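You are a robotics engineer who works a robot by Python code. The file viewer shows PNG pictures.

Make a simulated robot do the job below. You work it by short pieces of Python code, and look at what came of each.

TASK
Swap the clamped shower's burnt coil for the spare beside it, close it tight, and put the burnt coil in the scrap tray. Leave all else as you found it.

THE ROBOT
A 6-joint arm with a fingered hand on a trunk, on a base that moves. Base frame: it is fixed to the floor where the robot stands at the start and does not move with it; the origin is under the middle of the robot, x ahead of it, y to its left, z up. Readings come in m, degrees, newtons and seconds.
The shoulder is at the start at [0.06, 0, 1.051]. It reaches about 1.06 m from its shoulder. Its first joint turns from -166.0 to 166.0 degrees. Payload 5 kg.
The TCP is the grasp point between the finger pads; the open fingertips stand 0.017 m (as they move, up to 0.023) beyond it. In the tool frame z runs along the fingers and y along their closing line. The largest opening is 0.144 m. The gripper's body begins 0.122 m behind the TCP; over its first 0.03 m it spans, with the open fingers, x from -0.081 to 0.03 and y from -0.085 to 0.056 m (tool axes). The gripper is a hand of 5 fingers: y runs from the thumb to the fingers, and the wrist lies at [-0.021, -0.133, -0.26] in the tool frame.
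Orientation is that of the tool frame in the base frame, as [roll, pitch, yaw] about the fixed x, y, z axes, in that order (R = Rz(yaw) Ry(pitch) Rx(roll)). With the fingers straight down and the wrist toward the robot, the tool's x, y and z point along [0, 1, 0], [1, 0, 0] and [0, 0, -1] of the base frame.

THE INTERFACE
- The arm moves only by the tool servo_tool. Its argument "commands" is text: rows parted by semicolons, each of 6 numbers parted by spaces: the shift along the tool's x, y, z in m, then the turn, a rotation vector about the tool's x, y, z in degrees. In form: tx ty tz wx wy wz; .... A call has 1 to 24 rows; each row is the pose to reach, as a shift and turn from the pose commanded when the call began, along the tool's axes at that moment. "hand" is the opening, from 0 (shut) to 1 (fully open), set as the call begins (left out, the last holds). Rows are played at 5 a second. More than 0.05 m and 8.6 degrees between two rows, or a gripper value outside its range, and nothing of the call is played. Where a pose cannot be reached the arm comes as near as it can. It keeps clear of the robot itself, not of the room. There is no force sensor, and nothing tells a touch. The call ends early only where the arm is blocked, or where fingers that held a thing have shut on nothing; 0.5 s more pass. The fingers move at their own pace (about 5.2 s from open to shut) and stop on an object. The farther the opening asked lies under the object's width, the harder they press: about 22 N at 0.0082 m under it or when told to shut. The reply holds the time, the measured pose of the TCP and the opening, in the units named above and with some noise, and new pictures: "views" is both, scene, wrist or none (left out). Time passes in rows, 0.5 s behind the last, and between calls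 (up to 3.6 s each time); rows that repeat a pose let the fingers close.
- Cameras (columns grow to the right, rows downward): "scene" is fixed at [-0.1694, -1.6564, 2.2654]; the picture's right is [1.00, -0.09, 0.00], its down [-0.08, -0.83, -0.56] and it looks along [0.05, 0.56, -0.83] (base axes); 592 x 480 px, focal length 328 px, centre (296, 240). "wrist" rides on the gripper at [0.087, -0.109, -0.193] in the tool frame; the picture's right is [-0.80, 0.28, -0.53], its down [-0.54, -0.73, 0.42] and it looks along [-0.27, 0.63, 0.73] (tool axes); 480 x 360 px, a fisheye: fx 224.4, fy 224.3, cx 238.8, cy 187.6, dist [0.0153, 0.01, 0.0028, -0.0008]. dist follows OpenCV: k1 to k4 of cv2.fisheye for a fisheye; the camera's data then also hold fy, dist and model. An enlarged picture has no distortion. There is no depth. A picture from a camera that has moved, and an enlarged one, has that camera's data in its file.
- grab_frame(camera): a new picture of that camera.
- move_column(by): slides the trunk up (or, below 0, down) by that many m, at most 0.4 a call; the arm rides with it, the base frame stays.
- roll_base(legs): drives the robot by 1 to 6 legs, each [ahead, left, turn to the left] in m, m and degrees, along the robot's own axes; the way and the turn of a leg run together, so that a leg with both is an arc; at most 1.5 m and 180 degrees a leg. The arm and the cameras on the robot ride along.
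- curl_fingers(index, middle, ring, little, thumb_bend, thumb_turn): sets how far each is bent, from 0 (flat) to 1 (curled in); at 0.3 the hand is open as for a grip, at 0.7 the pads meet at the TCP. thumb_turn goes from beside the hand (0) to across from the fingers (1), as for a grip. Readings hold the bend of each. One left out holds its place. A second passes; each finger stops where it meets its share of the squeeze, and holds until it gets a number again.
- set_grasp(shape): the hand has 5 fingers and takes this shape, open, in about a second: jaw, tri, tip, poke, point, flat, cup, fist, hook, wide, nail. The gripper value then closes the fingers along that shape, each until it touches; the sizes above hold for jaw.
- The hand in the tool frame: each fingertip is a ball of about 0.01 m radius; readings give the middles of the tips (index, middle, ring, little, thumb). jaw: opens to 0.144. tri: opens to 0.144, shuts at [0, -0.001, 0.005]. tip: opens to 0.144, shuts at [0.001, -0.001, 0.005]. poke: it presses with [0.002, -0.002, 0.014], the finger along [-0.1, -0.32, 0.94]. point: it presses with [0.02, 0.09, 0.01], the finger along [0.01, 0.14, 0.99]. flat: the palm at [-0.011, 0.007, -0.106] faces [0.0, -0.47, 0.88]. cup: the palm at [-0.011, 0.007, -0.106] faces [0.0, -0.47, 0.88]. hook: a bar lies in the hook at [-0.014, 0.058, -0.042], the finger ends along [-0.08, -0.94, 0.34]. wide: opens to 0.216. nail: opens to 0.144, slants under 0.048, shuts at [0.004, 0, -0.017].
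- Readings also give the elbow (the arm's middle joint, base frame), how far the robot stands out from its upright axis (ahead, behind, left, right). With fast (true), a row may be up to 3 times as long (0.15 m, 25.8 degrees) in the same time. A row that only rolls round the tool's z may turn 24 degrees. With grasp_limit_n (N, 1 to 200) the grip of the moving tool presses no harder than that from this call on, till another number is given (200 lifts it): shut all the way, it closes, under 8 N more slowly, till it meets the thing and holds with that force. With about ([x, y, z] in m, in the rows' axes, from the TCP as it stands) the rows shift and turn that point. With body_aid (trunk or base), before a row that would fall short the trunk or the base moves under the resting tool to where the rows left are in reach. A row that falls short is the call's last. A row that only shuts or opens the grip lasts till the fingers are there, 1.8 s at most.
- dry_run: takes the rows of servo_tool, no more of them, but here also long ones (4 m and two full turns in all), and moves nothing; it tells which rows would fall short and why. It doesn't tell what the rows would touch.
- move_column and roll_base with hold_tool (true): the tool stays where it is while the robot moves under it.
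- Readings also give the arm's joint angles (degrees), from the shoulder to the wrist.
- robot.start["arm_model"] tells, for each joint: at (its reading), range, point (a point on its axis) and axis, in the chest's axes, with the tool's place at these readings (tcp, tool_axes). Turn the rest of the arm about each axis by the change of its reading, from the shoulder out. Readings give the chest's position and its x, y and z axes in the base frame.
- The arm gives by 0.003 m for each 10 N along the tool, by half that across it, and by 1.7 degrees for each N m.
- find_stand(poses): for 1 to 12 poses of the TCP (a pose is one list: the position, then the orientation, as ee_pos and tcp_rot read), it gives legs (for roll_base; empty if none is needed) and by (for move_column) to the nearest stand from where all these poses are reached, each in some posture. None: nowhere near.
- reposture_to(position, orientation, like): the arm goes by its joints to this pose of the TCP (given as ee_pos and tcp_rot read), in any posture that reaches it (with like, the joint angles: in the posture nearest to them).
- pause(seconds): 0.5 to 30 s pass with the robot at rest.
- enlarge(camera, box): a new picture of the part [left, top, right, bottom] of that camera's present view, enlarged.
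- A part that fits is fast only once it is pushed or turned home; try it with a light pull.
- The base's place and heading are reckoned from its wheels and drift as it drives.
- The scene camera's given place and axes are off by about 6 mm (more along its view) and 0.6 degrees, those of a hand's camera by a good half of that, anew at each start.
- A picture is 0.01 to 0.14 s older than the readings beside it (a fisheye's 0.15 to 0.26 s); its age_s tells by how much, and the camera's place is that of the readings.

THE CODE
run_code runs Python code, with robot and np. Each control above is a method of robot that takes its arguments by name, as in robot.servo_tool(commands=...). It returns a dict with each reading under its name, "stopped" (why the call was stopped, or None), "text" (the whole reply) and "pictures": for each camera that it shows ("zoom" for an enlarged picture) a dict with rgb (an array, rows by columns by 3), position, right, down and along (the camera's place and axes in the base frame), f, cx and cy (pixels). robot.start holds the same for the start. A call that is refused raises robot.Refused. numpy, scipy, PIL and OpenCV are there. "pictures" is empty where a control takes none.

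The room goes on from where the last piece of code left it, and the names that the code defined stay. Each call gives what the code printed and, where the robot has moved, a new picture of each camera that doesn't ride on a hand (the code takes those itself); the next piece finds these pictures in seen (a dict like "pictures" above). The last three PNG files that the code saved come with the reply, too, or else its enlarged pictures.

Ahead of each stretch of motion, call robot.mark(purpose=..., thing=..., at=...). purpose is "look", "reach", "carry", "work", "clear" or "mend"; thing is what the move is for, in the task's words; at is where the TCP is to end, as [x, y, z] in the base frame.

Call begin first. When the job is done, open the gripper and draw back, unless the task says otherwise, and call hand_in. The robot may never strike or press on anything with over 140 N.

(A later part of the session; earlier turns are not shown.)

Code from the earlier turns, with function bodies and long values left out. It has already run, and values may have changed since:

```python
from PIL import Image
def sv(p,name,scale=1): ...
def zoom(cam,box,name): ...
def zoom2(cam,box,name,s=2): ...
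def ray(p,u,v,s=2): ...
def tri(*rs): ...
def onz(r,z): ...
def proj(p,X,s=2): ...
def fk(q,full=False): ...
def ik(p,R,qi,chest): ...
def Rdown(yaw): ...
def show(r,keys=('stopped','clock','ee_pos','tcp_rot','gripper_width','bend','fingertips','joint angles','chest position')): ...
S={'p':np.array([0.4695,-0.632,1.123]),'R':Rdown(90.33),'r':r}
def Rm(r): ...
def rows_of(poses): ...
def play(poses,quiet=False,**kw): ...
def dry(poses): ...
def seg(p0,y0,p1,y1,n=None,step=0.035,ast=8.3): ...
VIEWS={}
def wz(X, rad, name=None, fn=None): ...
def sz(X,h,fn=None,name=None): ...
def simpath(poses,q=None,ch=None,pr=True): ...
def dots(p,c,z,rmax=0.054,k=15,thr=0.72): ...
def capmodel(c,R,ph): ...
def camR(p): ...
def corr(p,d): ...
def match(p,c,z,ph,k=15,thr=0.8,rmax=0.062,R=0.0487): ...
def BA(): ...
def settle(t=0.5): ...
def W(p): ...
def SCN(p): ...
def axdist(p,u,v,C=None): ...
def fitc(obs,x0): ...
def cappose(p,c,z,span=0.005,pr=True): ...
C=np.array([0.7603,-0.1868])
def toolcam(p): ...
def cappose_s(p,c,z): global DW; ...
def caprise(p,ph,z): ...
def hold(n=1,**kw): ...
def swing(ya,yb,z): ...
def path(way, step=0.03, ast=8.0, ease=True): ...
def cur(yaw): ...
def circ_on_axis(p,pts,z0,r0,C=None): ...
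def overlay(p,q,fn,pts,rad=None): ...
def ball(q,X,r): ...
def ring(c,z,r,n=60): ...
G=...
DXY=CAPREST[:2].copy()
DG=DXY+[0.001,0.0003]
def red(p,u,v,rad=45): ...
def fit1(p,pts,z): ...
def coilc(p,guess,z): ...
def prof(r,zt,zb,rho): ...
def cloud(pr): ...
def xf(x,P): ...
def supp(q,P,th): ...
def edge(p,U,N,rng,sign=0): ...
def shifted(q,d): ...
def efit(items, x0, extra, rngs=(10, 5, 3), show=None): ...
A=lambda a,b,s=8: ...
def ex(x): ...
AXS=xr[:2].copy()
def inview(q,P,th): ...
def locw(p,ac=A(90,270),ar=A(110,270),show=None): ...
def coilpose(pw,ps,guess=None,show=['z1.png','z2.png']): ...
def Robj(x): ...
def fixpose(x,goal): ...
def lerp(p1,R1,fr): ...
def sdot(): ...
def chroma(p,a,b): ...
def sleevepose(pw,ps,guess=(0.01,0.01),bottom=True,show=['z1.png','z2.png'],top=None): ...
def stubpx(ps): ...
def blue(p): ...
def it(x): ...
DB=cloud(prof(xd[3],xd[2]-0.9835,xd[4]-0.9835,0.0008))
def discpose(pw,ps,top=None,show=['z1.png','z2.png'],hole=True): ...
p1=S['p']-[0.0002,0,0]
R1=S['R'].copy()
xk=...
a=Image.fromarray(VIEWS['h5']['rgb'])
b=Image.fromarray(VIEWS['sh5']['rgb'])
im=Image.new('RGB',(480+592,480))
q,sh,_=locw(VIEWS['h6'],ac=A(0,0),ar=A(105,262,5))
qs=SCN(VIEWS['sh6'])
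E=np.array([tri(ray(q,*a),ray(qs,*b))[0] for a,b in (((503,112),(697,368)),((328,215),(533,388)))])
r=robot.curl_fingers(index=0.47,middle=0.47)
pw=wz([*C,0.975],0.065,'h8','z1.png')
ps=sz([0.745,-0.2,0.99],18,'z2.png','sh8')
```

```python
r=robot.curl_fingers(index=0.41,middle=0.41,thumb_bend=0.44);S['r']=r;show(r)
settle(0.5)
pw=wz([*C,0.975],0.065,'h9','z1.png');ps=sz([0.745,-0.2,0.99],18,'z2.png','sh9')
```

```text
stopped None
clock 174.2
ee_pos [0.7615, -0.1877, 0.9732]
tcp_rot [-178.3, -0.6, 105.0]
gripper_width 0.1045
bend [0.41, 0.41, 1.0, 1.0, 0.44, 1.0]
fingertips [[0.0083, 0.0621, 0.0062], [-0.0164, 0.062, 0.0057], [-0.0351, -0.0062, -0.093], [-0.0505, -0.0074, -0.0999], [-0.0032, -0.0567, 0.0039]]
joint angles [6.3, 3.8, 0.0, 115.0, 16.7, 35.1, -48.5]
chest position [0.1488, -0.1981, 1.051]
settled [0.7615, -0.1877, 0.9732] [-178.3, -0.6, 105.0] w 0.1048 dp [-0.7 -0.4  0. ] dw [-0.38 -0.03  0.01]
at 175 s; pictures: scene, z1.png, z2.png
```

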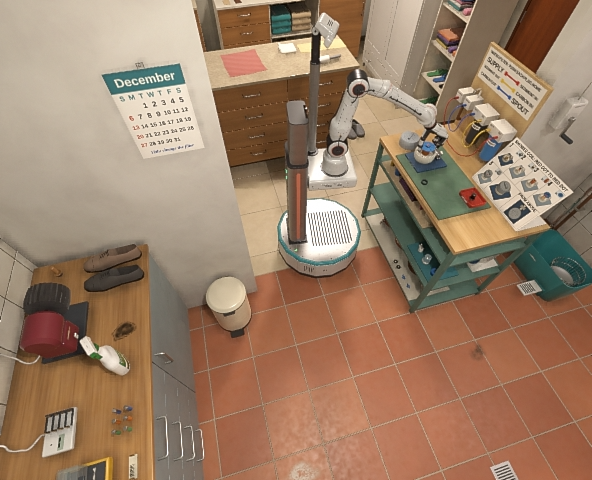

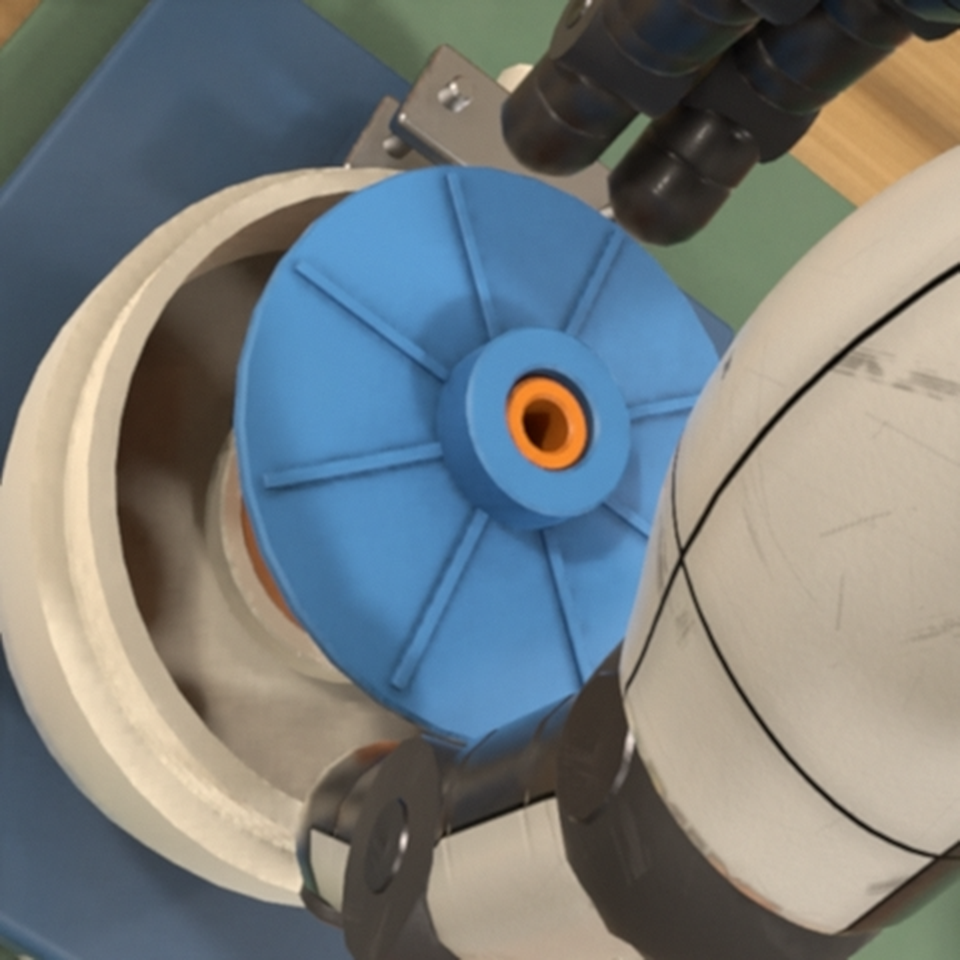

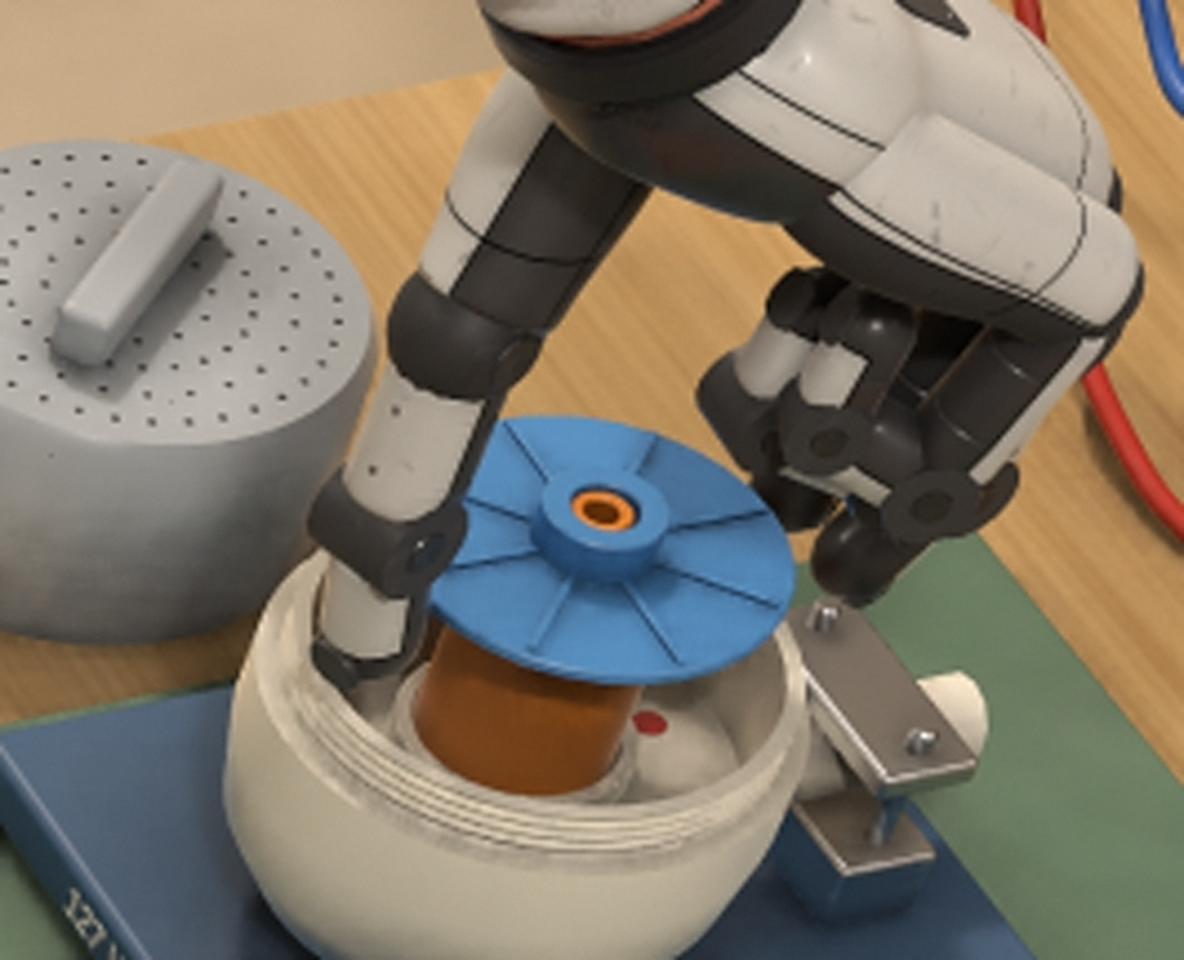

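```python
print('stub now',stubpx(VIEWS['sh9']),'found',stubpx(VIEWS['sd1']),stubpx(VIEWS['sd2']),stubpx(VIEWS['sd3']))
def discxy(ps):
    qs=SCN(ps);cs=blue(ps);x,e=efit(lambda x:[(cs,qs,DB+[x[0],x[1],0.9835],np.r_[A(258,295,5),A(355,480,5)],-1)],AXS.copy(),lambda x:np.zeros(1),rngs=(12,5,3));return ((x-AXS)*1e3).round(2),round(e,2)
for n in ('sd1','sd2','sd3','sh9'): print(n,discxy(VIEWS[n]))
q,sh,_=locw(VIEWS['h8'],ac=A(0,0),ar=A(105,255,5));print('h8 hub',tri(ray(q,567,358),ray(SCN(VIEWS['sh8']),633,470))[0]-[*AXS,0.9835],'stub',onz(ray(q,545,362),0.9855)-[*AXS,0])
q,sh,_=locw(VIEWS['h9'],ac=A(0,0),ar=A(105,255,5));print('h9 stub',tri(ray(q,547,422),ray(SCN(VIEWS['sh9']),603,511))[0]-[*AXS,0.9835])
```

```text
stub now [0.25 1.05] found [-0.31 -0.77] [-0.36 -0.65] [-0.32 -0.53]
sd1 (array([ 0.28, -0.17]), np.float64(0.46))
sd2 (array([-0.55, -0.29]), np.float64(0.25))
sd3 (array([-0.27, -0.48]), np.float64(0.48))
sh9 (array([1.72, 1.69]), np.float64(0.5))
h8 hub [0.006  0.005  0.0076] stub [0.0065 0.0058 0.9855]
h9 stub [0.0002 0.0005 0.0006]
at 175 s; pictures: none, as the robot has not moved
```

```python
G3=G+[0.0005,0.0008]
robot.mark(purpose='mend',thing='blue disc',at=[G3[0],G3[1],0.9785])
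r=play(lerp(np.array([*G3,0.9785]),Rdown(105),(0.4,0.8,1)),hand=0.73,grasp_limit_n=8)
settle(0.5);print(S['r']['fingertips'])
pw=wz([*C,0.975],0.065,'i1','z1.png');ps=sz([0.745,-0.2,0.99],18,'z2.png','si1')
q,sh,_=locw(pw,ac=A(0,0),ar=A(105,255,5));t,R=toolcam(pw);print(sh,'hub in tool',R.T@(np.array([AXS[0]+0.001,AXS[1]+0.0007,0.9843])-t-sh))
```

```text
t 175.8 pos [0.7607, -0.1871, 0.9777] rot [-179.9, -0.1, 105.2] w 0.1046 dp mm [-0.1 -1.1 -0.8] dw [0.07 0.12 0.2 ] q [6.2, 2.2, 0.0, 116.7, 18.3, 33.3, -49.4] chest [0.1487, -0.1981, 1.051]
  tips [0.0122, 0.0622, 0.0063] [-0.013, 0.0626, 0.0048] [0.0002, -0.064, 0.0042] bend [0.41, 0.41, 0.95, 0.97, 0.41, 0.99]
settled [0.7607, -0.1872, 0.9779] [-179.9, -0.1, 105.2] w 0.1046 dp [-0.1 -1.2 -0.6] dw [0.07 0.12 0.2 ]
[[0.0122, 0.0622, 0.0063], [-0.013, 0.0626, 0.0048], [-0.0347, -0.0099, -0.0781], [-0.0507, -0.0121, -0.0885], [0.0002, -0.064, 0.0042]]
[ 0.0003 -0.0005 -0.0007] hub in tool [-0.001   0.0022 -0.0052]
at 176 s; pictures: scene, z1.png, z2.png
```

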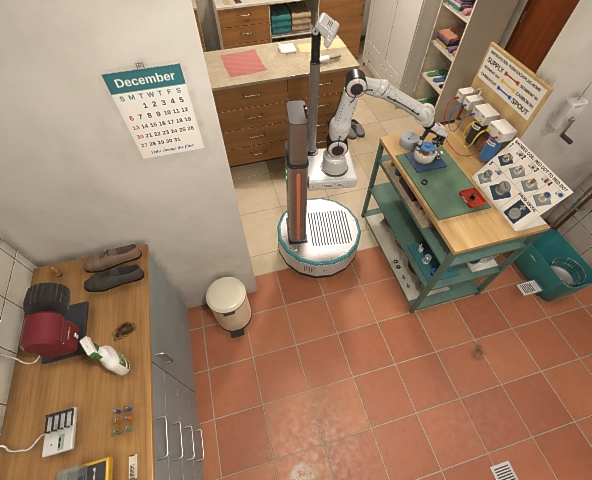

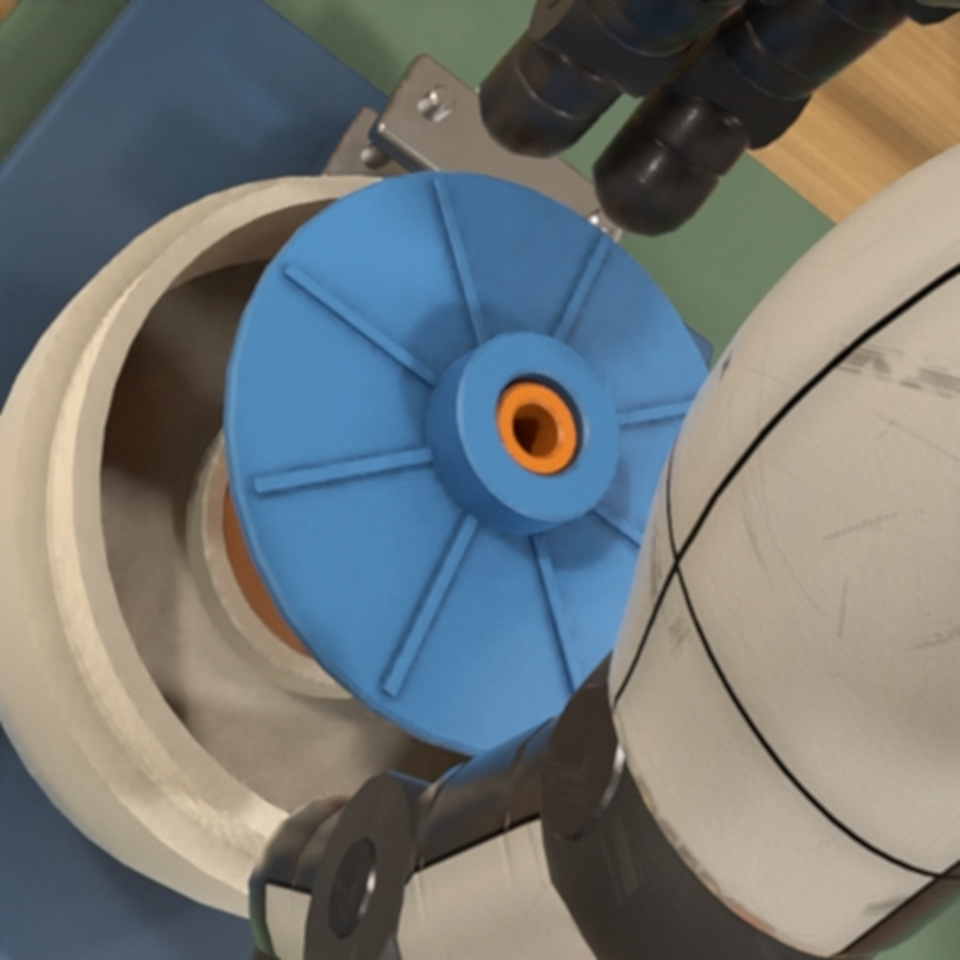

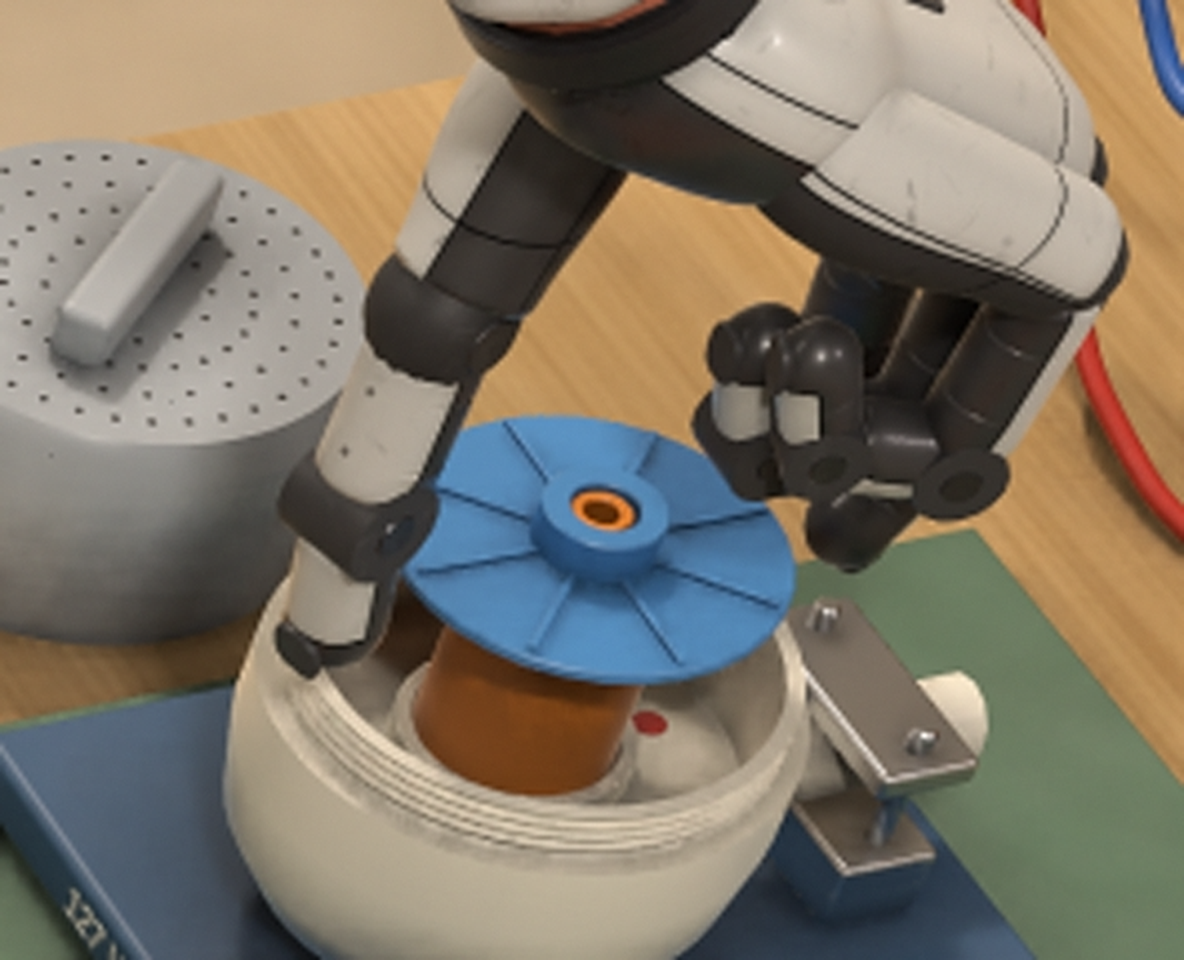

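```python
G3=G3+[0.0018,-0.0006]
r=play([([*G3,0.9785],Rdown(105))]*4,hand=0.0,grasp_limit_n=8)
settle(0.6);print(S['r']['fingertips'])
if 0.074<S['r']['gripper_width']<0.085:
    r=play([([*G3,z],Rdown(105)) for z in (0.981,0.984,0.988,0.992,0.997)])
pw=wz([*C,0.975],0.065,'i2','z1.png');ps=sz([0.745,-0.2,0.99],18,'z2.png','si2')
```

```text
t 177.5 pos [0.7615, -0.1871, 0.9774] rot [-179.9, -0.1, 105.1] w 0.0814 dp mm [-1.1 -0.5 -1.1] dw [0.07 0.12 0.1 ] q [6.3, 2.6, 0.0, 116.1, 18.3, 33.5, -49.5] chest [0.1488, -0.1981, 1.051]
  tips [0.0119, 0.0486, 0.0053] [-0.0111, 0.0491, 0.0057] [0.0004, -0.0552, 0.0042] bend [0.48, 0.48, 0.95, 0.96, 0.46, 0.99]
settled [0.7614, -0.1872, 0.9775] [-179.9, -0.1, 105.2] w 0.0794 dp [-1.2 -0.6 -1. ] dw [0.07 0.12 0.2 ]
[[0.012, 0.049, 0.0065], [-0.0111, 0.0491, 0.0057], [-0.0349, -0.0101, -0.0863], [-0.051, -0.0098, -0.0953], [0.0004, -0.0514, 0.0052]]
t 179.7 pos [0.7612, -0.1876, 0.9972] rot [-179.9, -0.1, 105.1] w 0.0793 dp mm [-1.4 -1.   0.2] dw [0.07 0.12 0.1 ] q [6.4, 1.6, 0.0, 114.5, 15.5, 36.3, -48.0] chest [0.1488, -0.1981, 1.051]
  tips [0.012, 0.049, 0.0065] [-0.0125, 0.0484, 0.005] [-0.0005, -0.0519, 0.0041] bend [0.48, 0.49, 1.0, 1.0, 0.47, 1.0]
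at 180 s; pictures: scene, z1.png, z2.png
```

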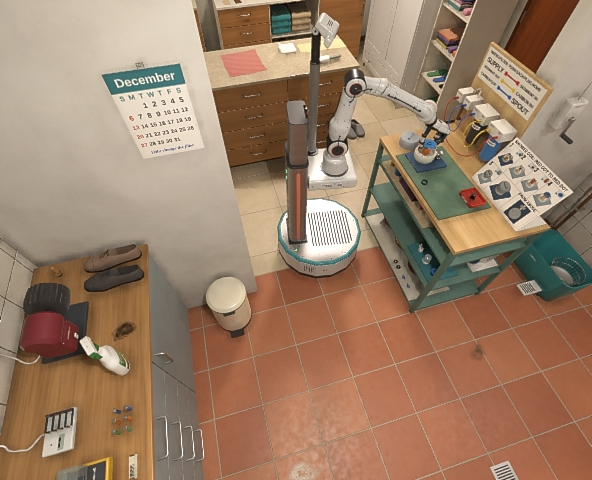

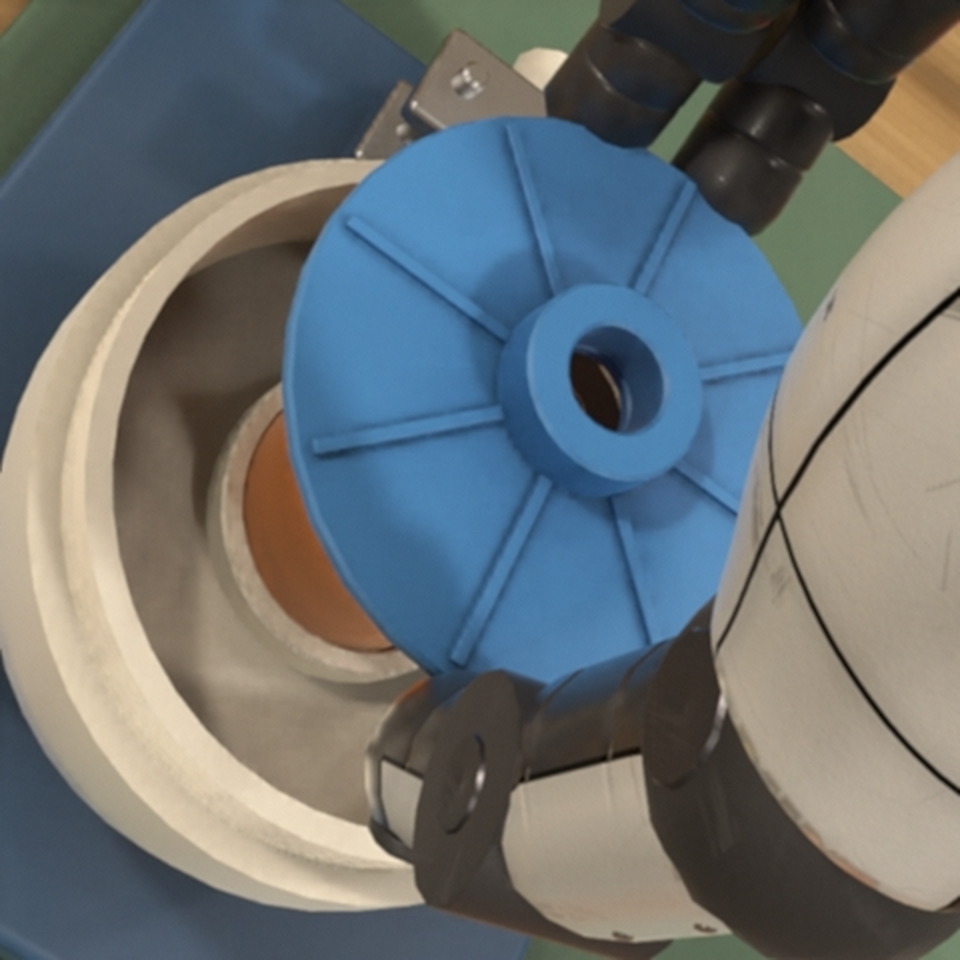

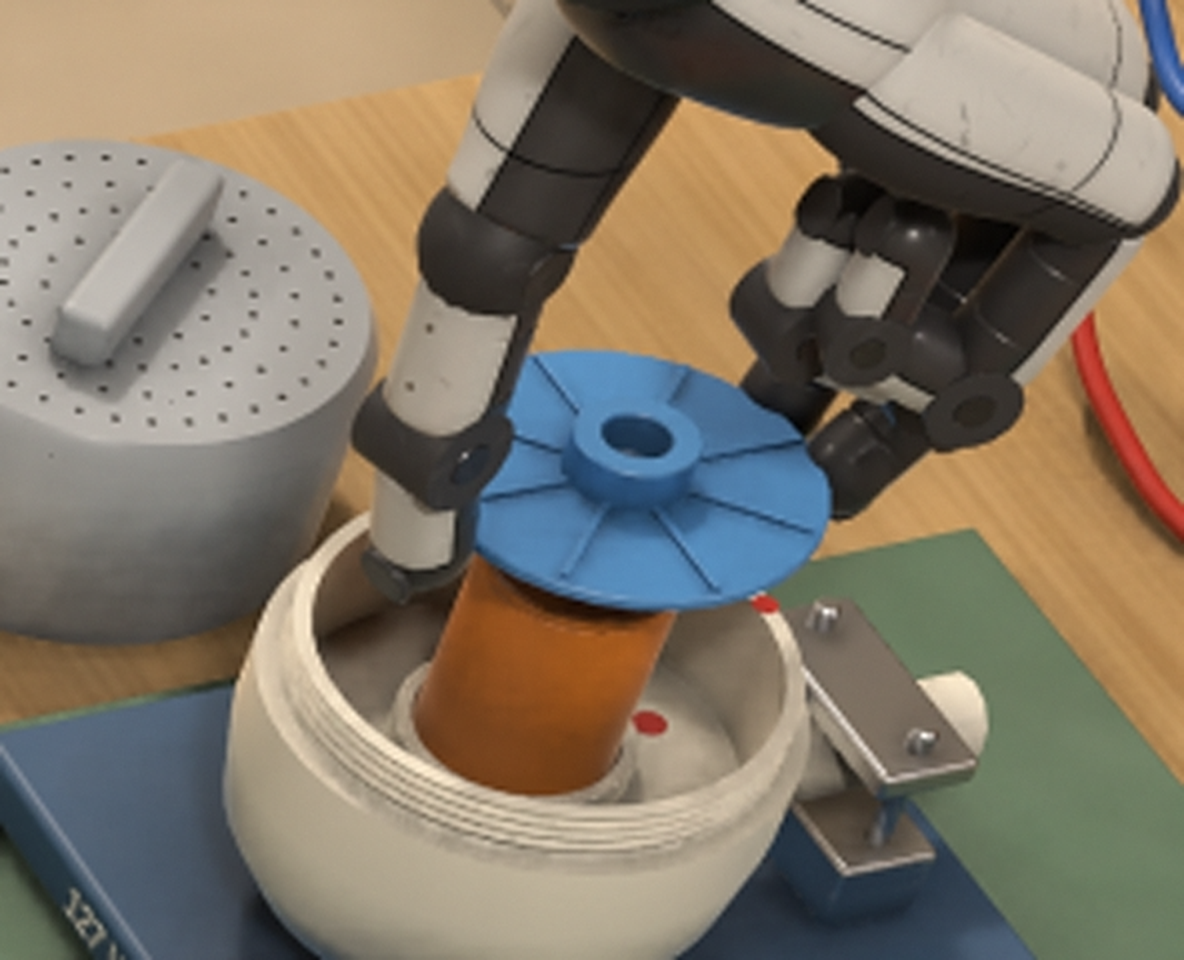

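```python
xk=discpose(VIEWS['i2'],VIEWS['si2'],top=((617,380),(637,436)),show=None);print(S['hubloc'])
robot.mark(purpose='mend',thing='blue disc',at=[DG[0],DG[1],0.918])
DH=DG+[-0.0008,-0.001]
P=path([cur(105),[0.76,-0.175,1.02,107],[0.748,-0.08,1.02,120],[*DH,0.97,135],[*DH,0.923,135]])
r=play(P);settle()
p=wz([*DXY,0.91],0.07,'i3','z1.png');ps=sz([0.72,-0.015,0.91],16,'z2.png','si3');t,R=toolcam(p);cp=cappose(p,DXY,0.8964,span=0.003)[0]
print('hub',t+R@S['hubloc']);print('stub',stubpx(sz([0.745,-0.2,0.97],18,'z3.png')))
cappose(VIEWS['h1'],DXY,0.8964,span=0.003);
```

```text
cam shift [-0.8 -1.  -0.6] 0.07 | top off mm [ 0.59  0.6  20.11] tilt [-1.75 -0.46] bottom off [0.68 0.25] rhole 0.0075 res 1.02
[ 0.0013 -0.0006 -0.0062]
t 182.4 pos [0.7371, 0.0025, 0.9243] rot [-179.8, -0.1, 135.1] w 0.0785 dp mm [ 0.8 -0.6  1.3] dw [-0.07  0.21  0.1 ] q [-11.1, 10.4, 0.0, 115.1, 34.1, 34.0, -75.5] chest [0.1488, -0.1977, 1.051]
  tips [0.012, 0.049, 0.0065] [-0.0121, 0.0497, 0.0066] [-0.0005, -0.0519, 0.0041] bend [0.48, 0.48, 1.0, 1.0, 0.48, 1.0]
settled [0.737, 0.0023, 0.9241] [-179.8, -0.1, 135.1] w 0.0785 dp [ 0.7 -0.8  1.1] dw [-0.07  0.21  0.1 ]
cap [ 0.7355  0.0035  0.8977 -0.1914  0.0999 19.7443] n 21 rms 0.17 in tool [ 0.0019 -0.0001  0.0264] rel yaw mod30 4.6
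hub [0.7342 0.0033 0.9305]
stub [0.91 0.63]
cap [ 0.7349  0.0046  0.8969 -0.2141 -0.2639 19.8158] n 22 rms 0.25 in tool [ 0.0012 -0.001   0.0215] rel yaw mod30 5.0
at 183 s; pictures: scene, z1.png, z2.png, z3.png
```

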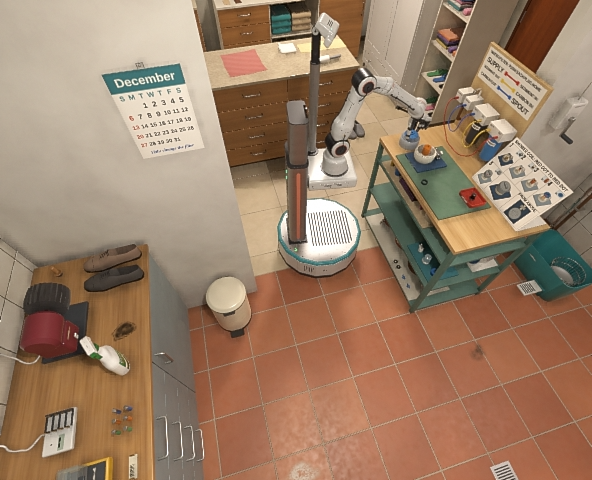

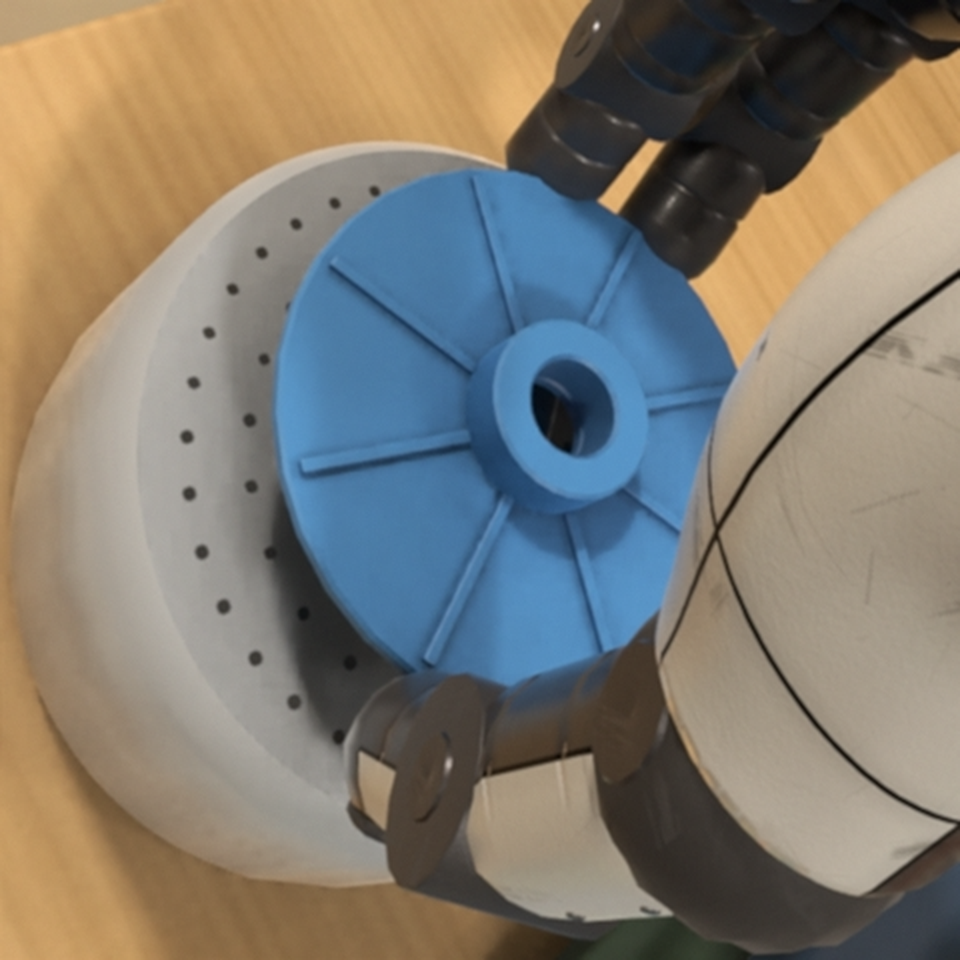

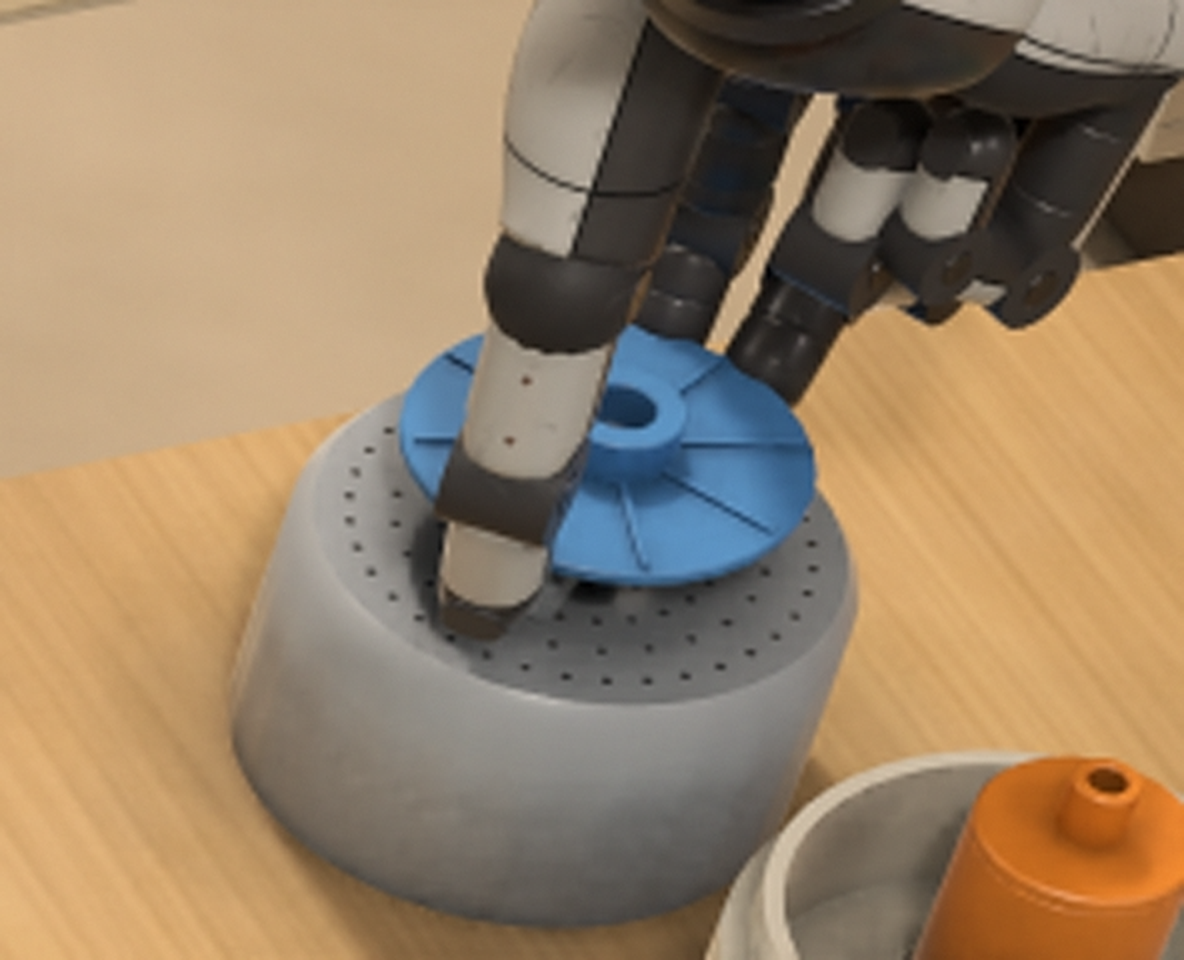

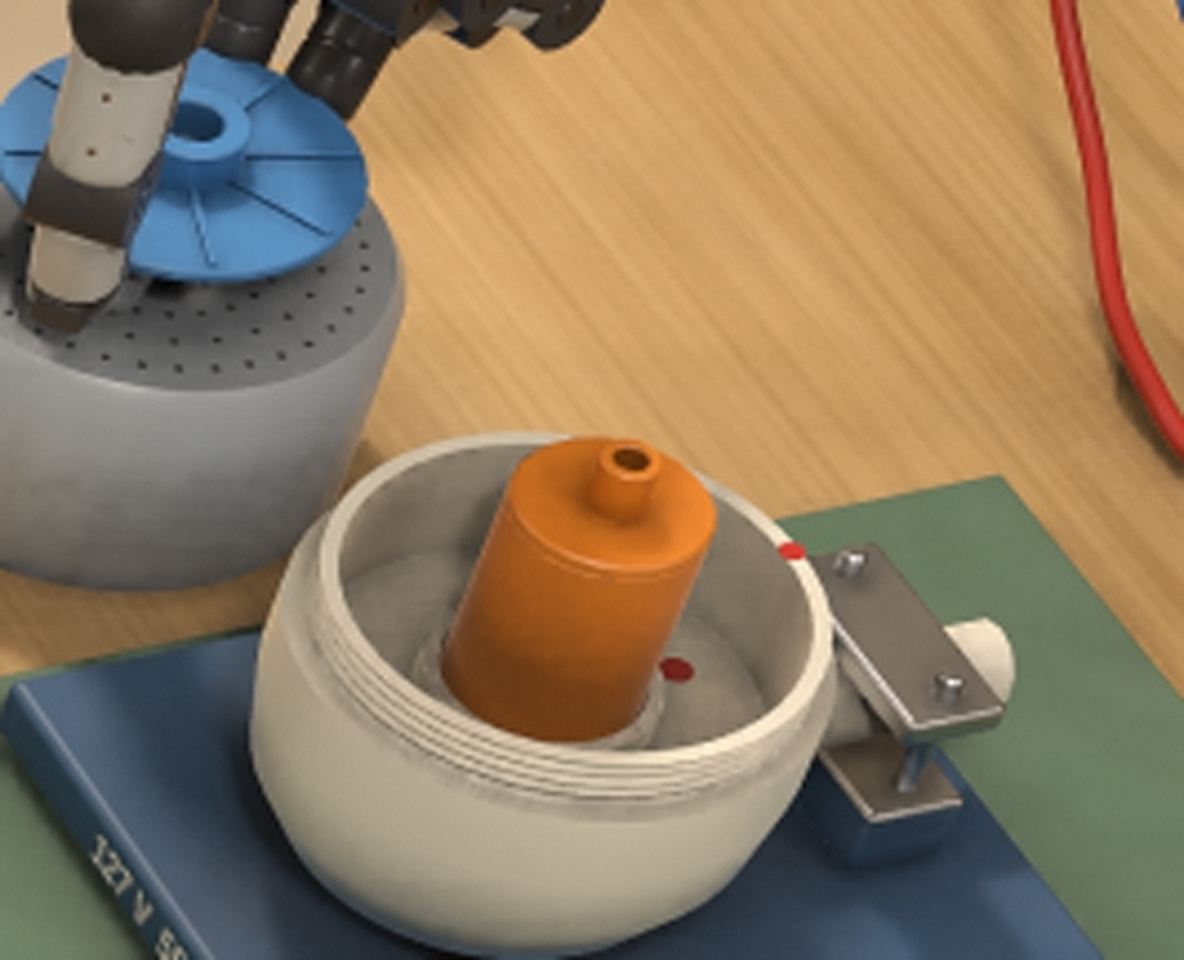

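```python
DH=DH+[0.001,0.0002]
r=play([([*DH,z],Rdown(135)) for z in (0.92,0.918,0.9168)])
r=hold(1,hand=0.76)
if r['gripper_width']<0.1: settle(0.5)
p=wz([*DXY,0.91],0.07,'i4','z1.png');sz([0.72,-0.015,0.91],16,'z2.png','si4');print(toolcam(p)[0])
```

```text
t 183.9 pos [0.7385, 0.0025, 0.9174] rot [-179.9, -0.1, 135.1] w 0.0785 dp mm [ 1.2 -0.8  0.6] dw [-0.    0.14  0.1 ] q [-11.1, 11.0, 0.0, 115.4, 35.6, 33.3, -76.7] chest [0.1488, -0.1977, 1.051]
  tips [0.012, 0.049, 0.0065] [-0.0121, 0.0497, 0.0066] [-0.0005, -0.0519, 0.0041] bend [0.48, 0.48, 1.0, 1.0, 0.48, 1.0]
t 185.4 pos [0.737, 0.0037, 0.9174] rot [-179.8, -0.1, 135.1] w 0.1094 dp mm [-0.3  0.4  0.6] dw [-0.07  0.21  0.1 ] q [-11.1, 11.1, 0.0, 115.4, 35.6, 33.2, -76.7] chest [0.1489, -0.1977, 1.051]
  tips [0.0122, 0.0644, 0.0059] [-0.0118, 0.0635, 0.0057] [-0.0002, -0.0659, 0.0033] bend [0.4, 0.4, 0.95, 0.96, 0.4, 0.99]
[0.7357 0.003  0.9185]
at 185 s; pictures: scene, z1.png, z2.png
```

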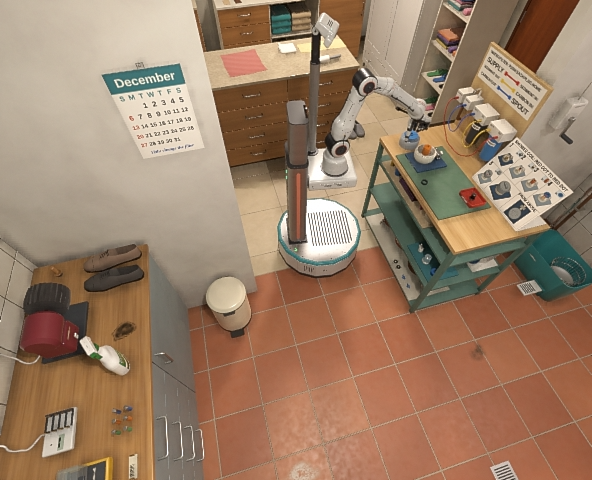

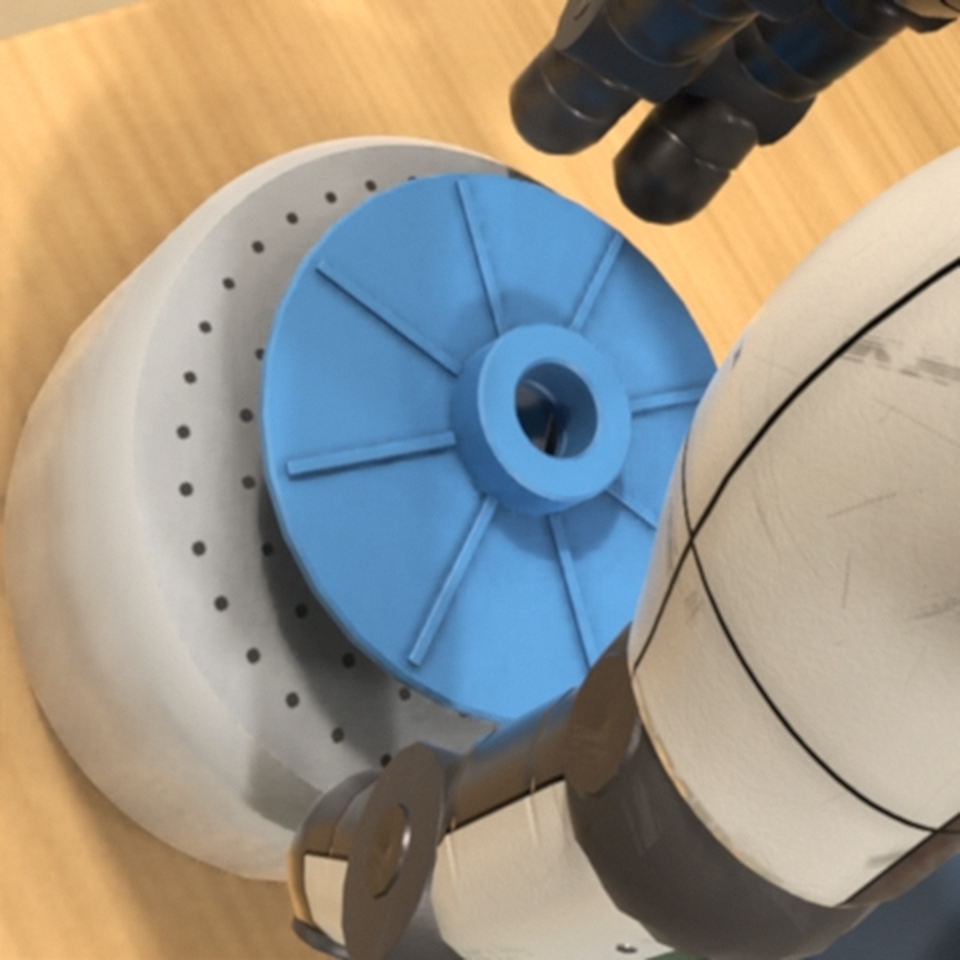

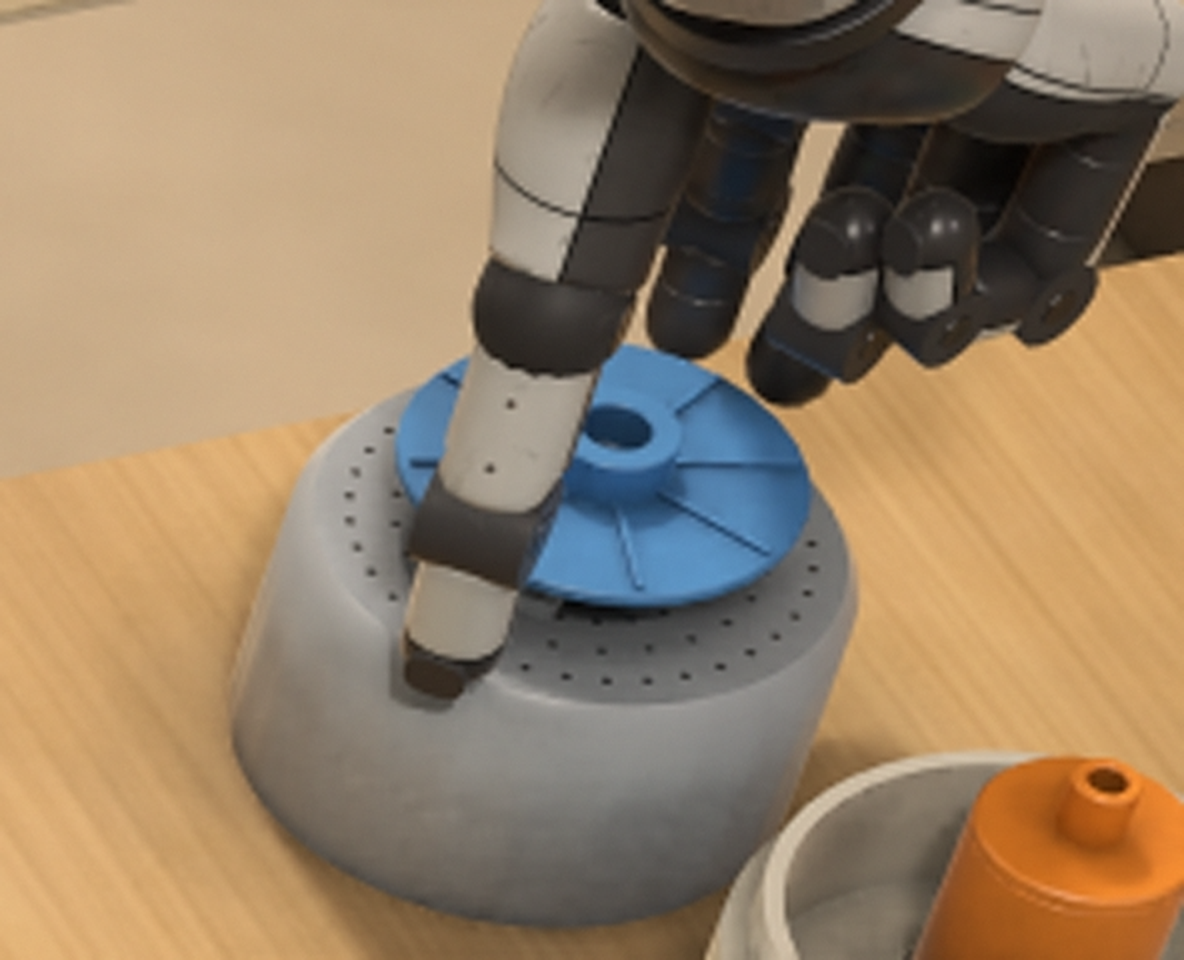

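```python
robot.mark(purpose='mend',thing='orange sleeve',at=[G[0],G[1],0.965])
r=play([([*DH,z],Rdown(135)) for z in (0.925,0.94,0.96)])
P=path([cur(135),[0.742,-0.04,1.005,127],[0.752,-0.12,1.025,113],[*G,1.012,105]],ease=False)+[([*G,z],Rdown(105)) for z in (0.995,0.98,0.97,0.9655)]
r=play(P,hand=0.45)
r=hold(1,hand=0.0,grasp_limit_n=16)
if r['gripper_width']>0.04: settle(0.5)
if 0.03<S['r']['gripper_width']<0.04:
    robot.mark(purpose='mend',thing='orange sleeve',at=[G[0],G[1],1.038])
    r=play([([*G,z],Rdown(105)) for z in (0.968,0.973,0.981,0.993,1.008,1.022,1.033,1.038)]);settle()
    pw=wz([*C,0.975],0.075,'j1','z1.png');ps=sz([0.745,-0.2,0.96],16,'z2.png','sj1');print(sdot(),'was 652.8 469.0')
```

```text
t 186.5 pos [0.7365, 0.0002, 0.9584] rot [-179.9, -0.1, 135.1] w 0.1094 dp mm [-0.8 -3.1 -1.6] dw [-0.    0.14  0.1 ] q [-10.8, 7.6, 0.0, 113.1, 28.0, 38.5, -71.1] chest [0.1488, -0.1977, 1.051]
  tips [0.0122, 0.0644, 0.0059] [-0.0118, 0.0635, 0.0057] [-0.0002, -0.0659, 0.0033] bend [0.4, 0.4, 0.95, 0.96, 0.4, 0.99]
t 189.3 pos [0.76, -0.1896, 0.9663] rot [-179.8, 0.0, 104.8] w 0.0649 dp mm [-0.3 -2.8  0.8] dw [-0.05  0.19 -0.2 ] q [6.4, 3.1, 0.0, 117.3, 19.5, 31.8, -50.1] chest [0.1488, -0.1981, 1.051]
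  tips [0.0115, 0.0418, 0.0058] [-0.0122, 0.0432, 0.0047] [0.0002, -0.0442, 0.0035] bend [0.52, 0.52, 0.95, 0.96, 0.52, 1.0]
t 191.2 pos [0.76, -0.1895, 0.9664] rot [-179.8, 0.0, 104.8] w 0.0374 dp mm [-0.3 -2.7  0.9] dw [-0.05  0.19 -0.2 ] q [6.4, 3.1, 0.0, 117.4, 19.6, 31.7, -50.2] chest [0.1488, -0.1981, 1.051]
  tips [0.0129, 0.0279, 0.0064] [-0.0116, 0.0266, 0.0051] [0.0002, -0.0298, 0.0039] bend [0.6, 0.61, 0.98, 1.0, 0.59, 1.0]
t 193.2 pos [0.7601, -0.1885, 1.0389] rot [-179.9, 0.1, 104.8] w 0.0367 dp mm [-0.2 -1.7  0.9] dw [-0.12  0.07 -0.2 ] q [6.4, -1.1, 0.0, 111.3, 9.9, 42.5, -45.1] chest [0.1487, -0.1981, 1.051]
  tips [0.0135, 0.0285, 0.0047] [-0.0134, 0.027, 0.0046] [0.0001, -0.0296, 0.0032] bend [0.6, 0.61, 1.0, 1.0, 0.6, 1.0]
settled [0.7602, -0.1885, 1.0386] [-179.8, 0.1, 104.8] w 0.0367 dp [-0.1 -1.7  0.6] dw [-0.15  0.17 -0.2 ]
[652.96 469.25] was 652.8 469.0
at 194 s; pictures: scene, z1.png, z2.png
```

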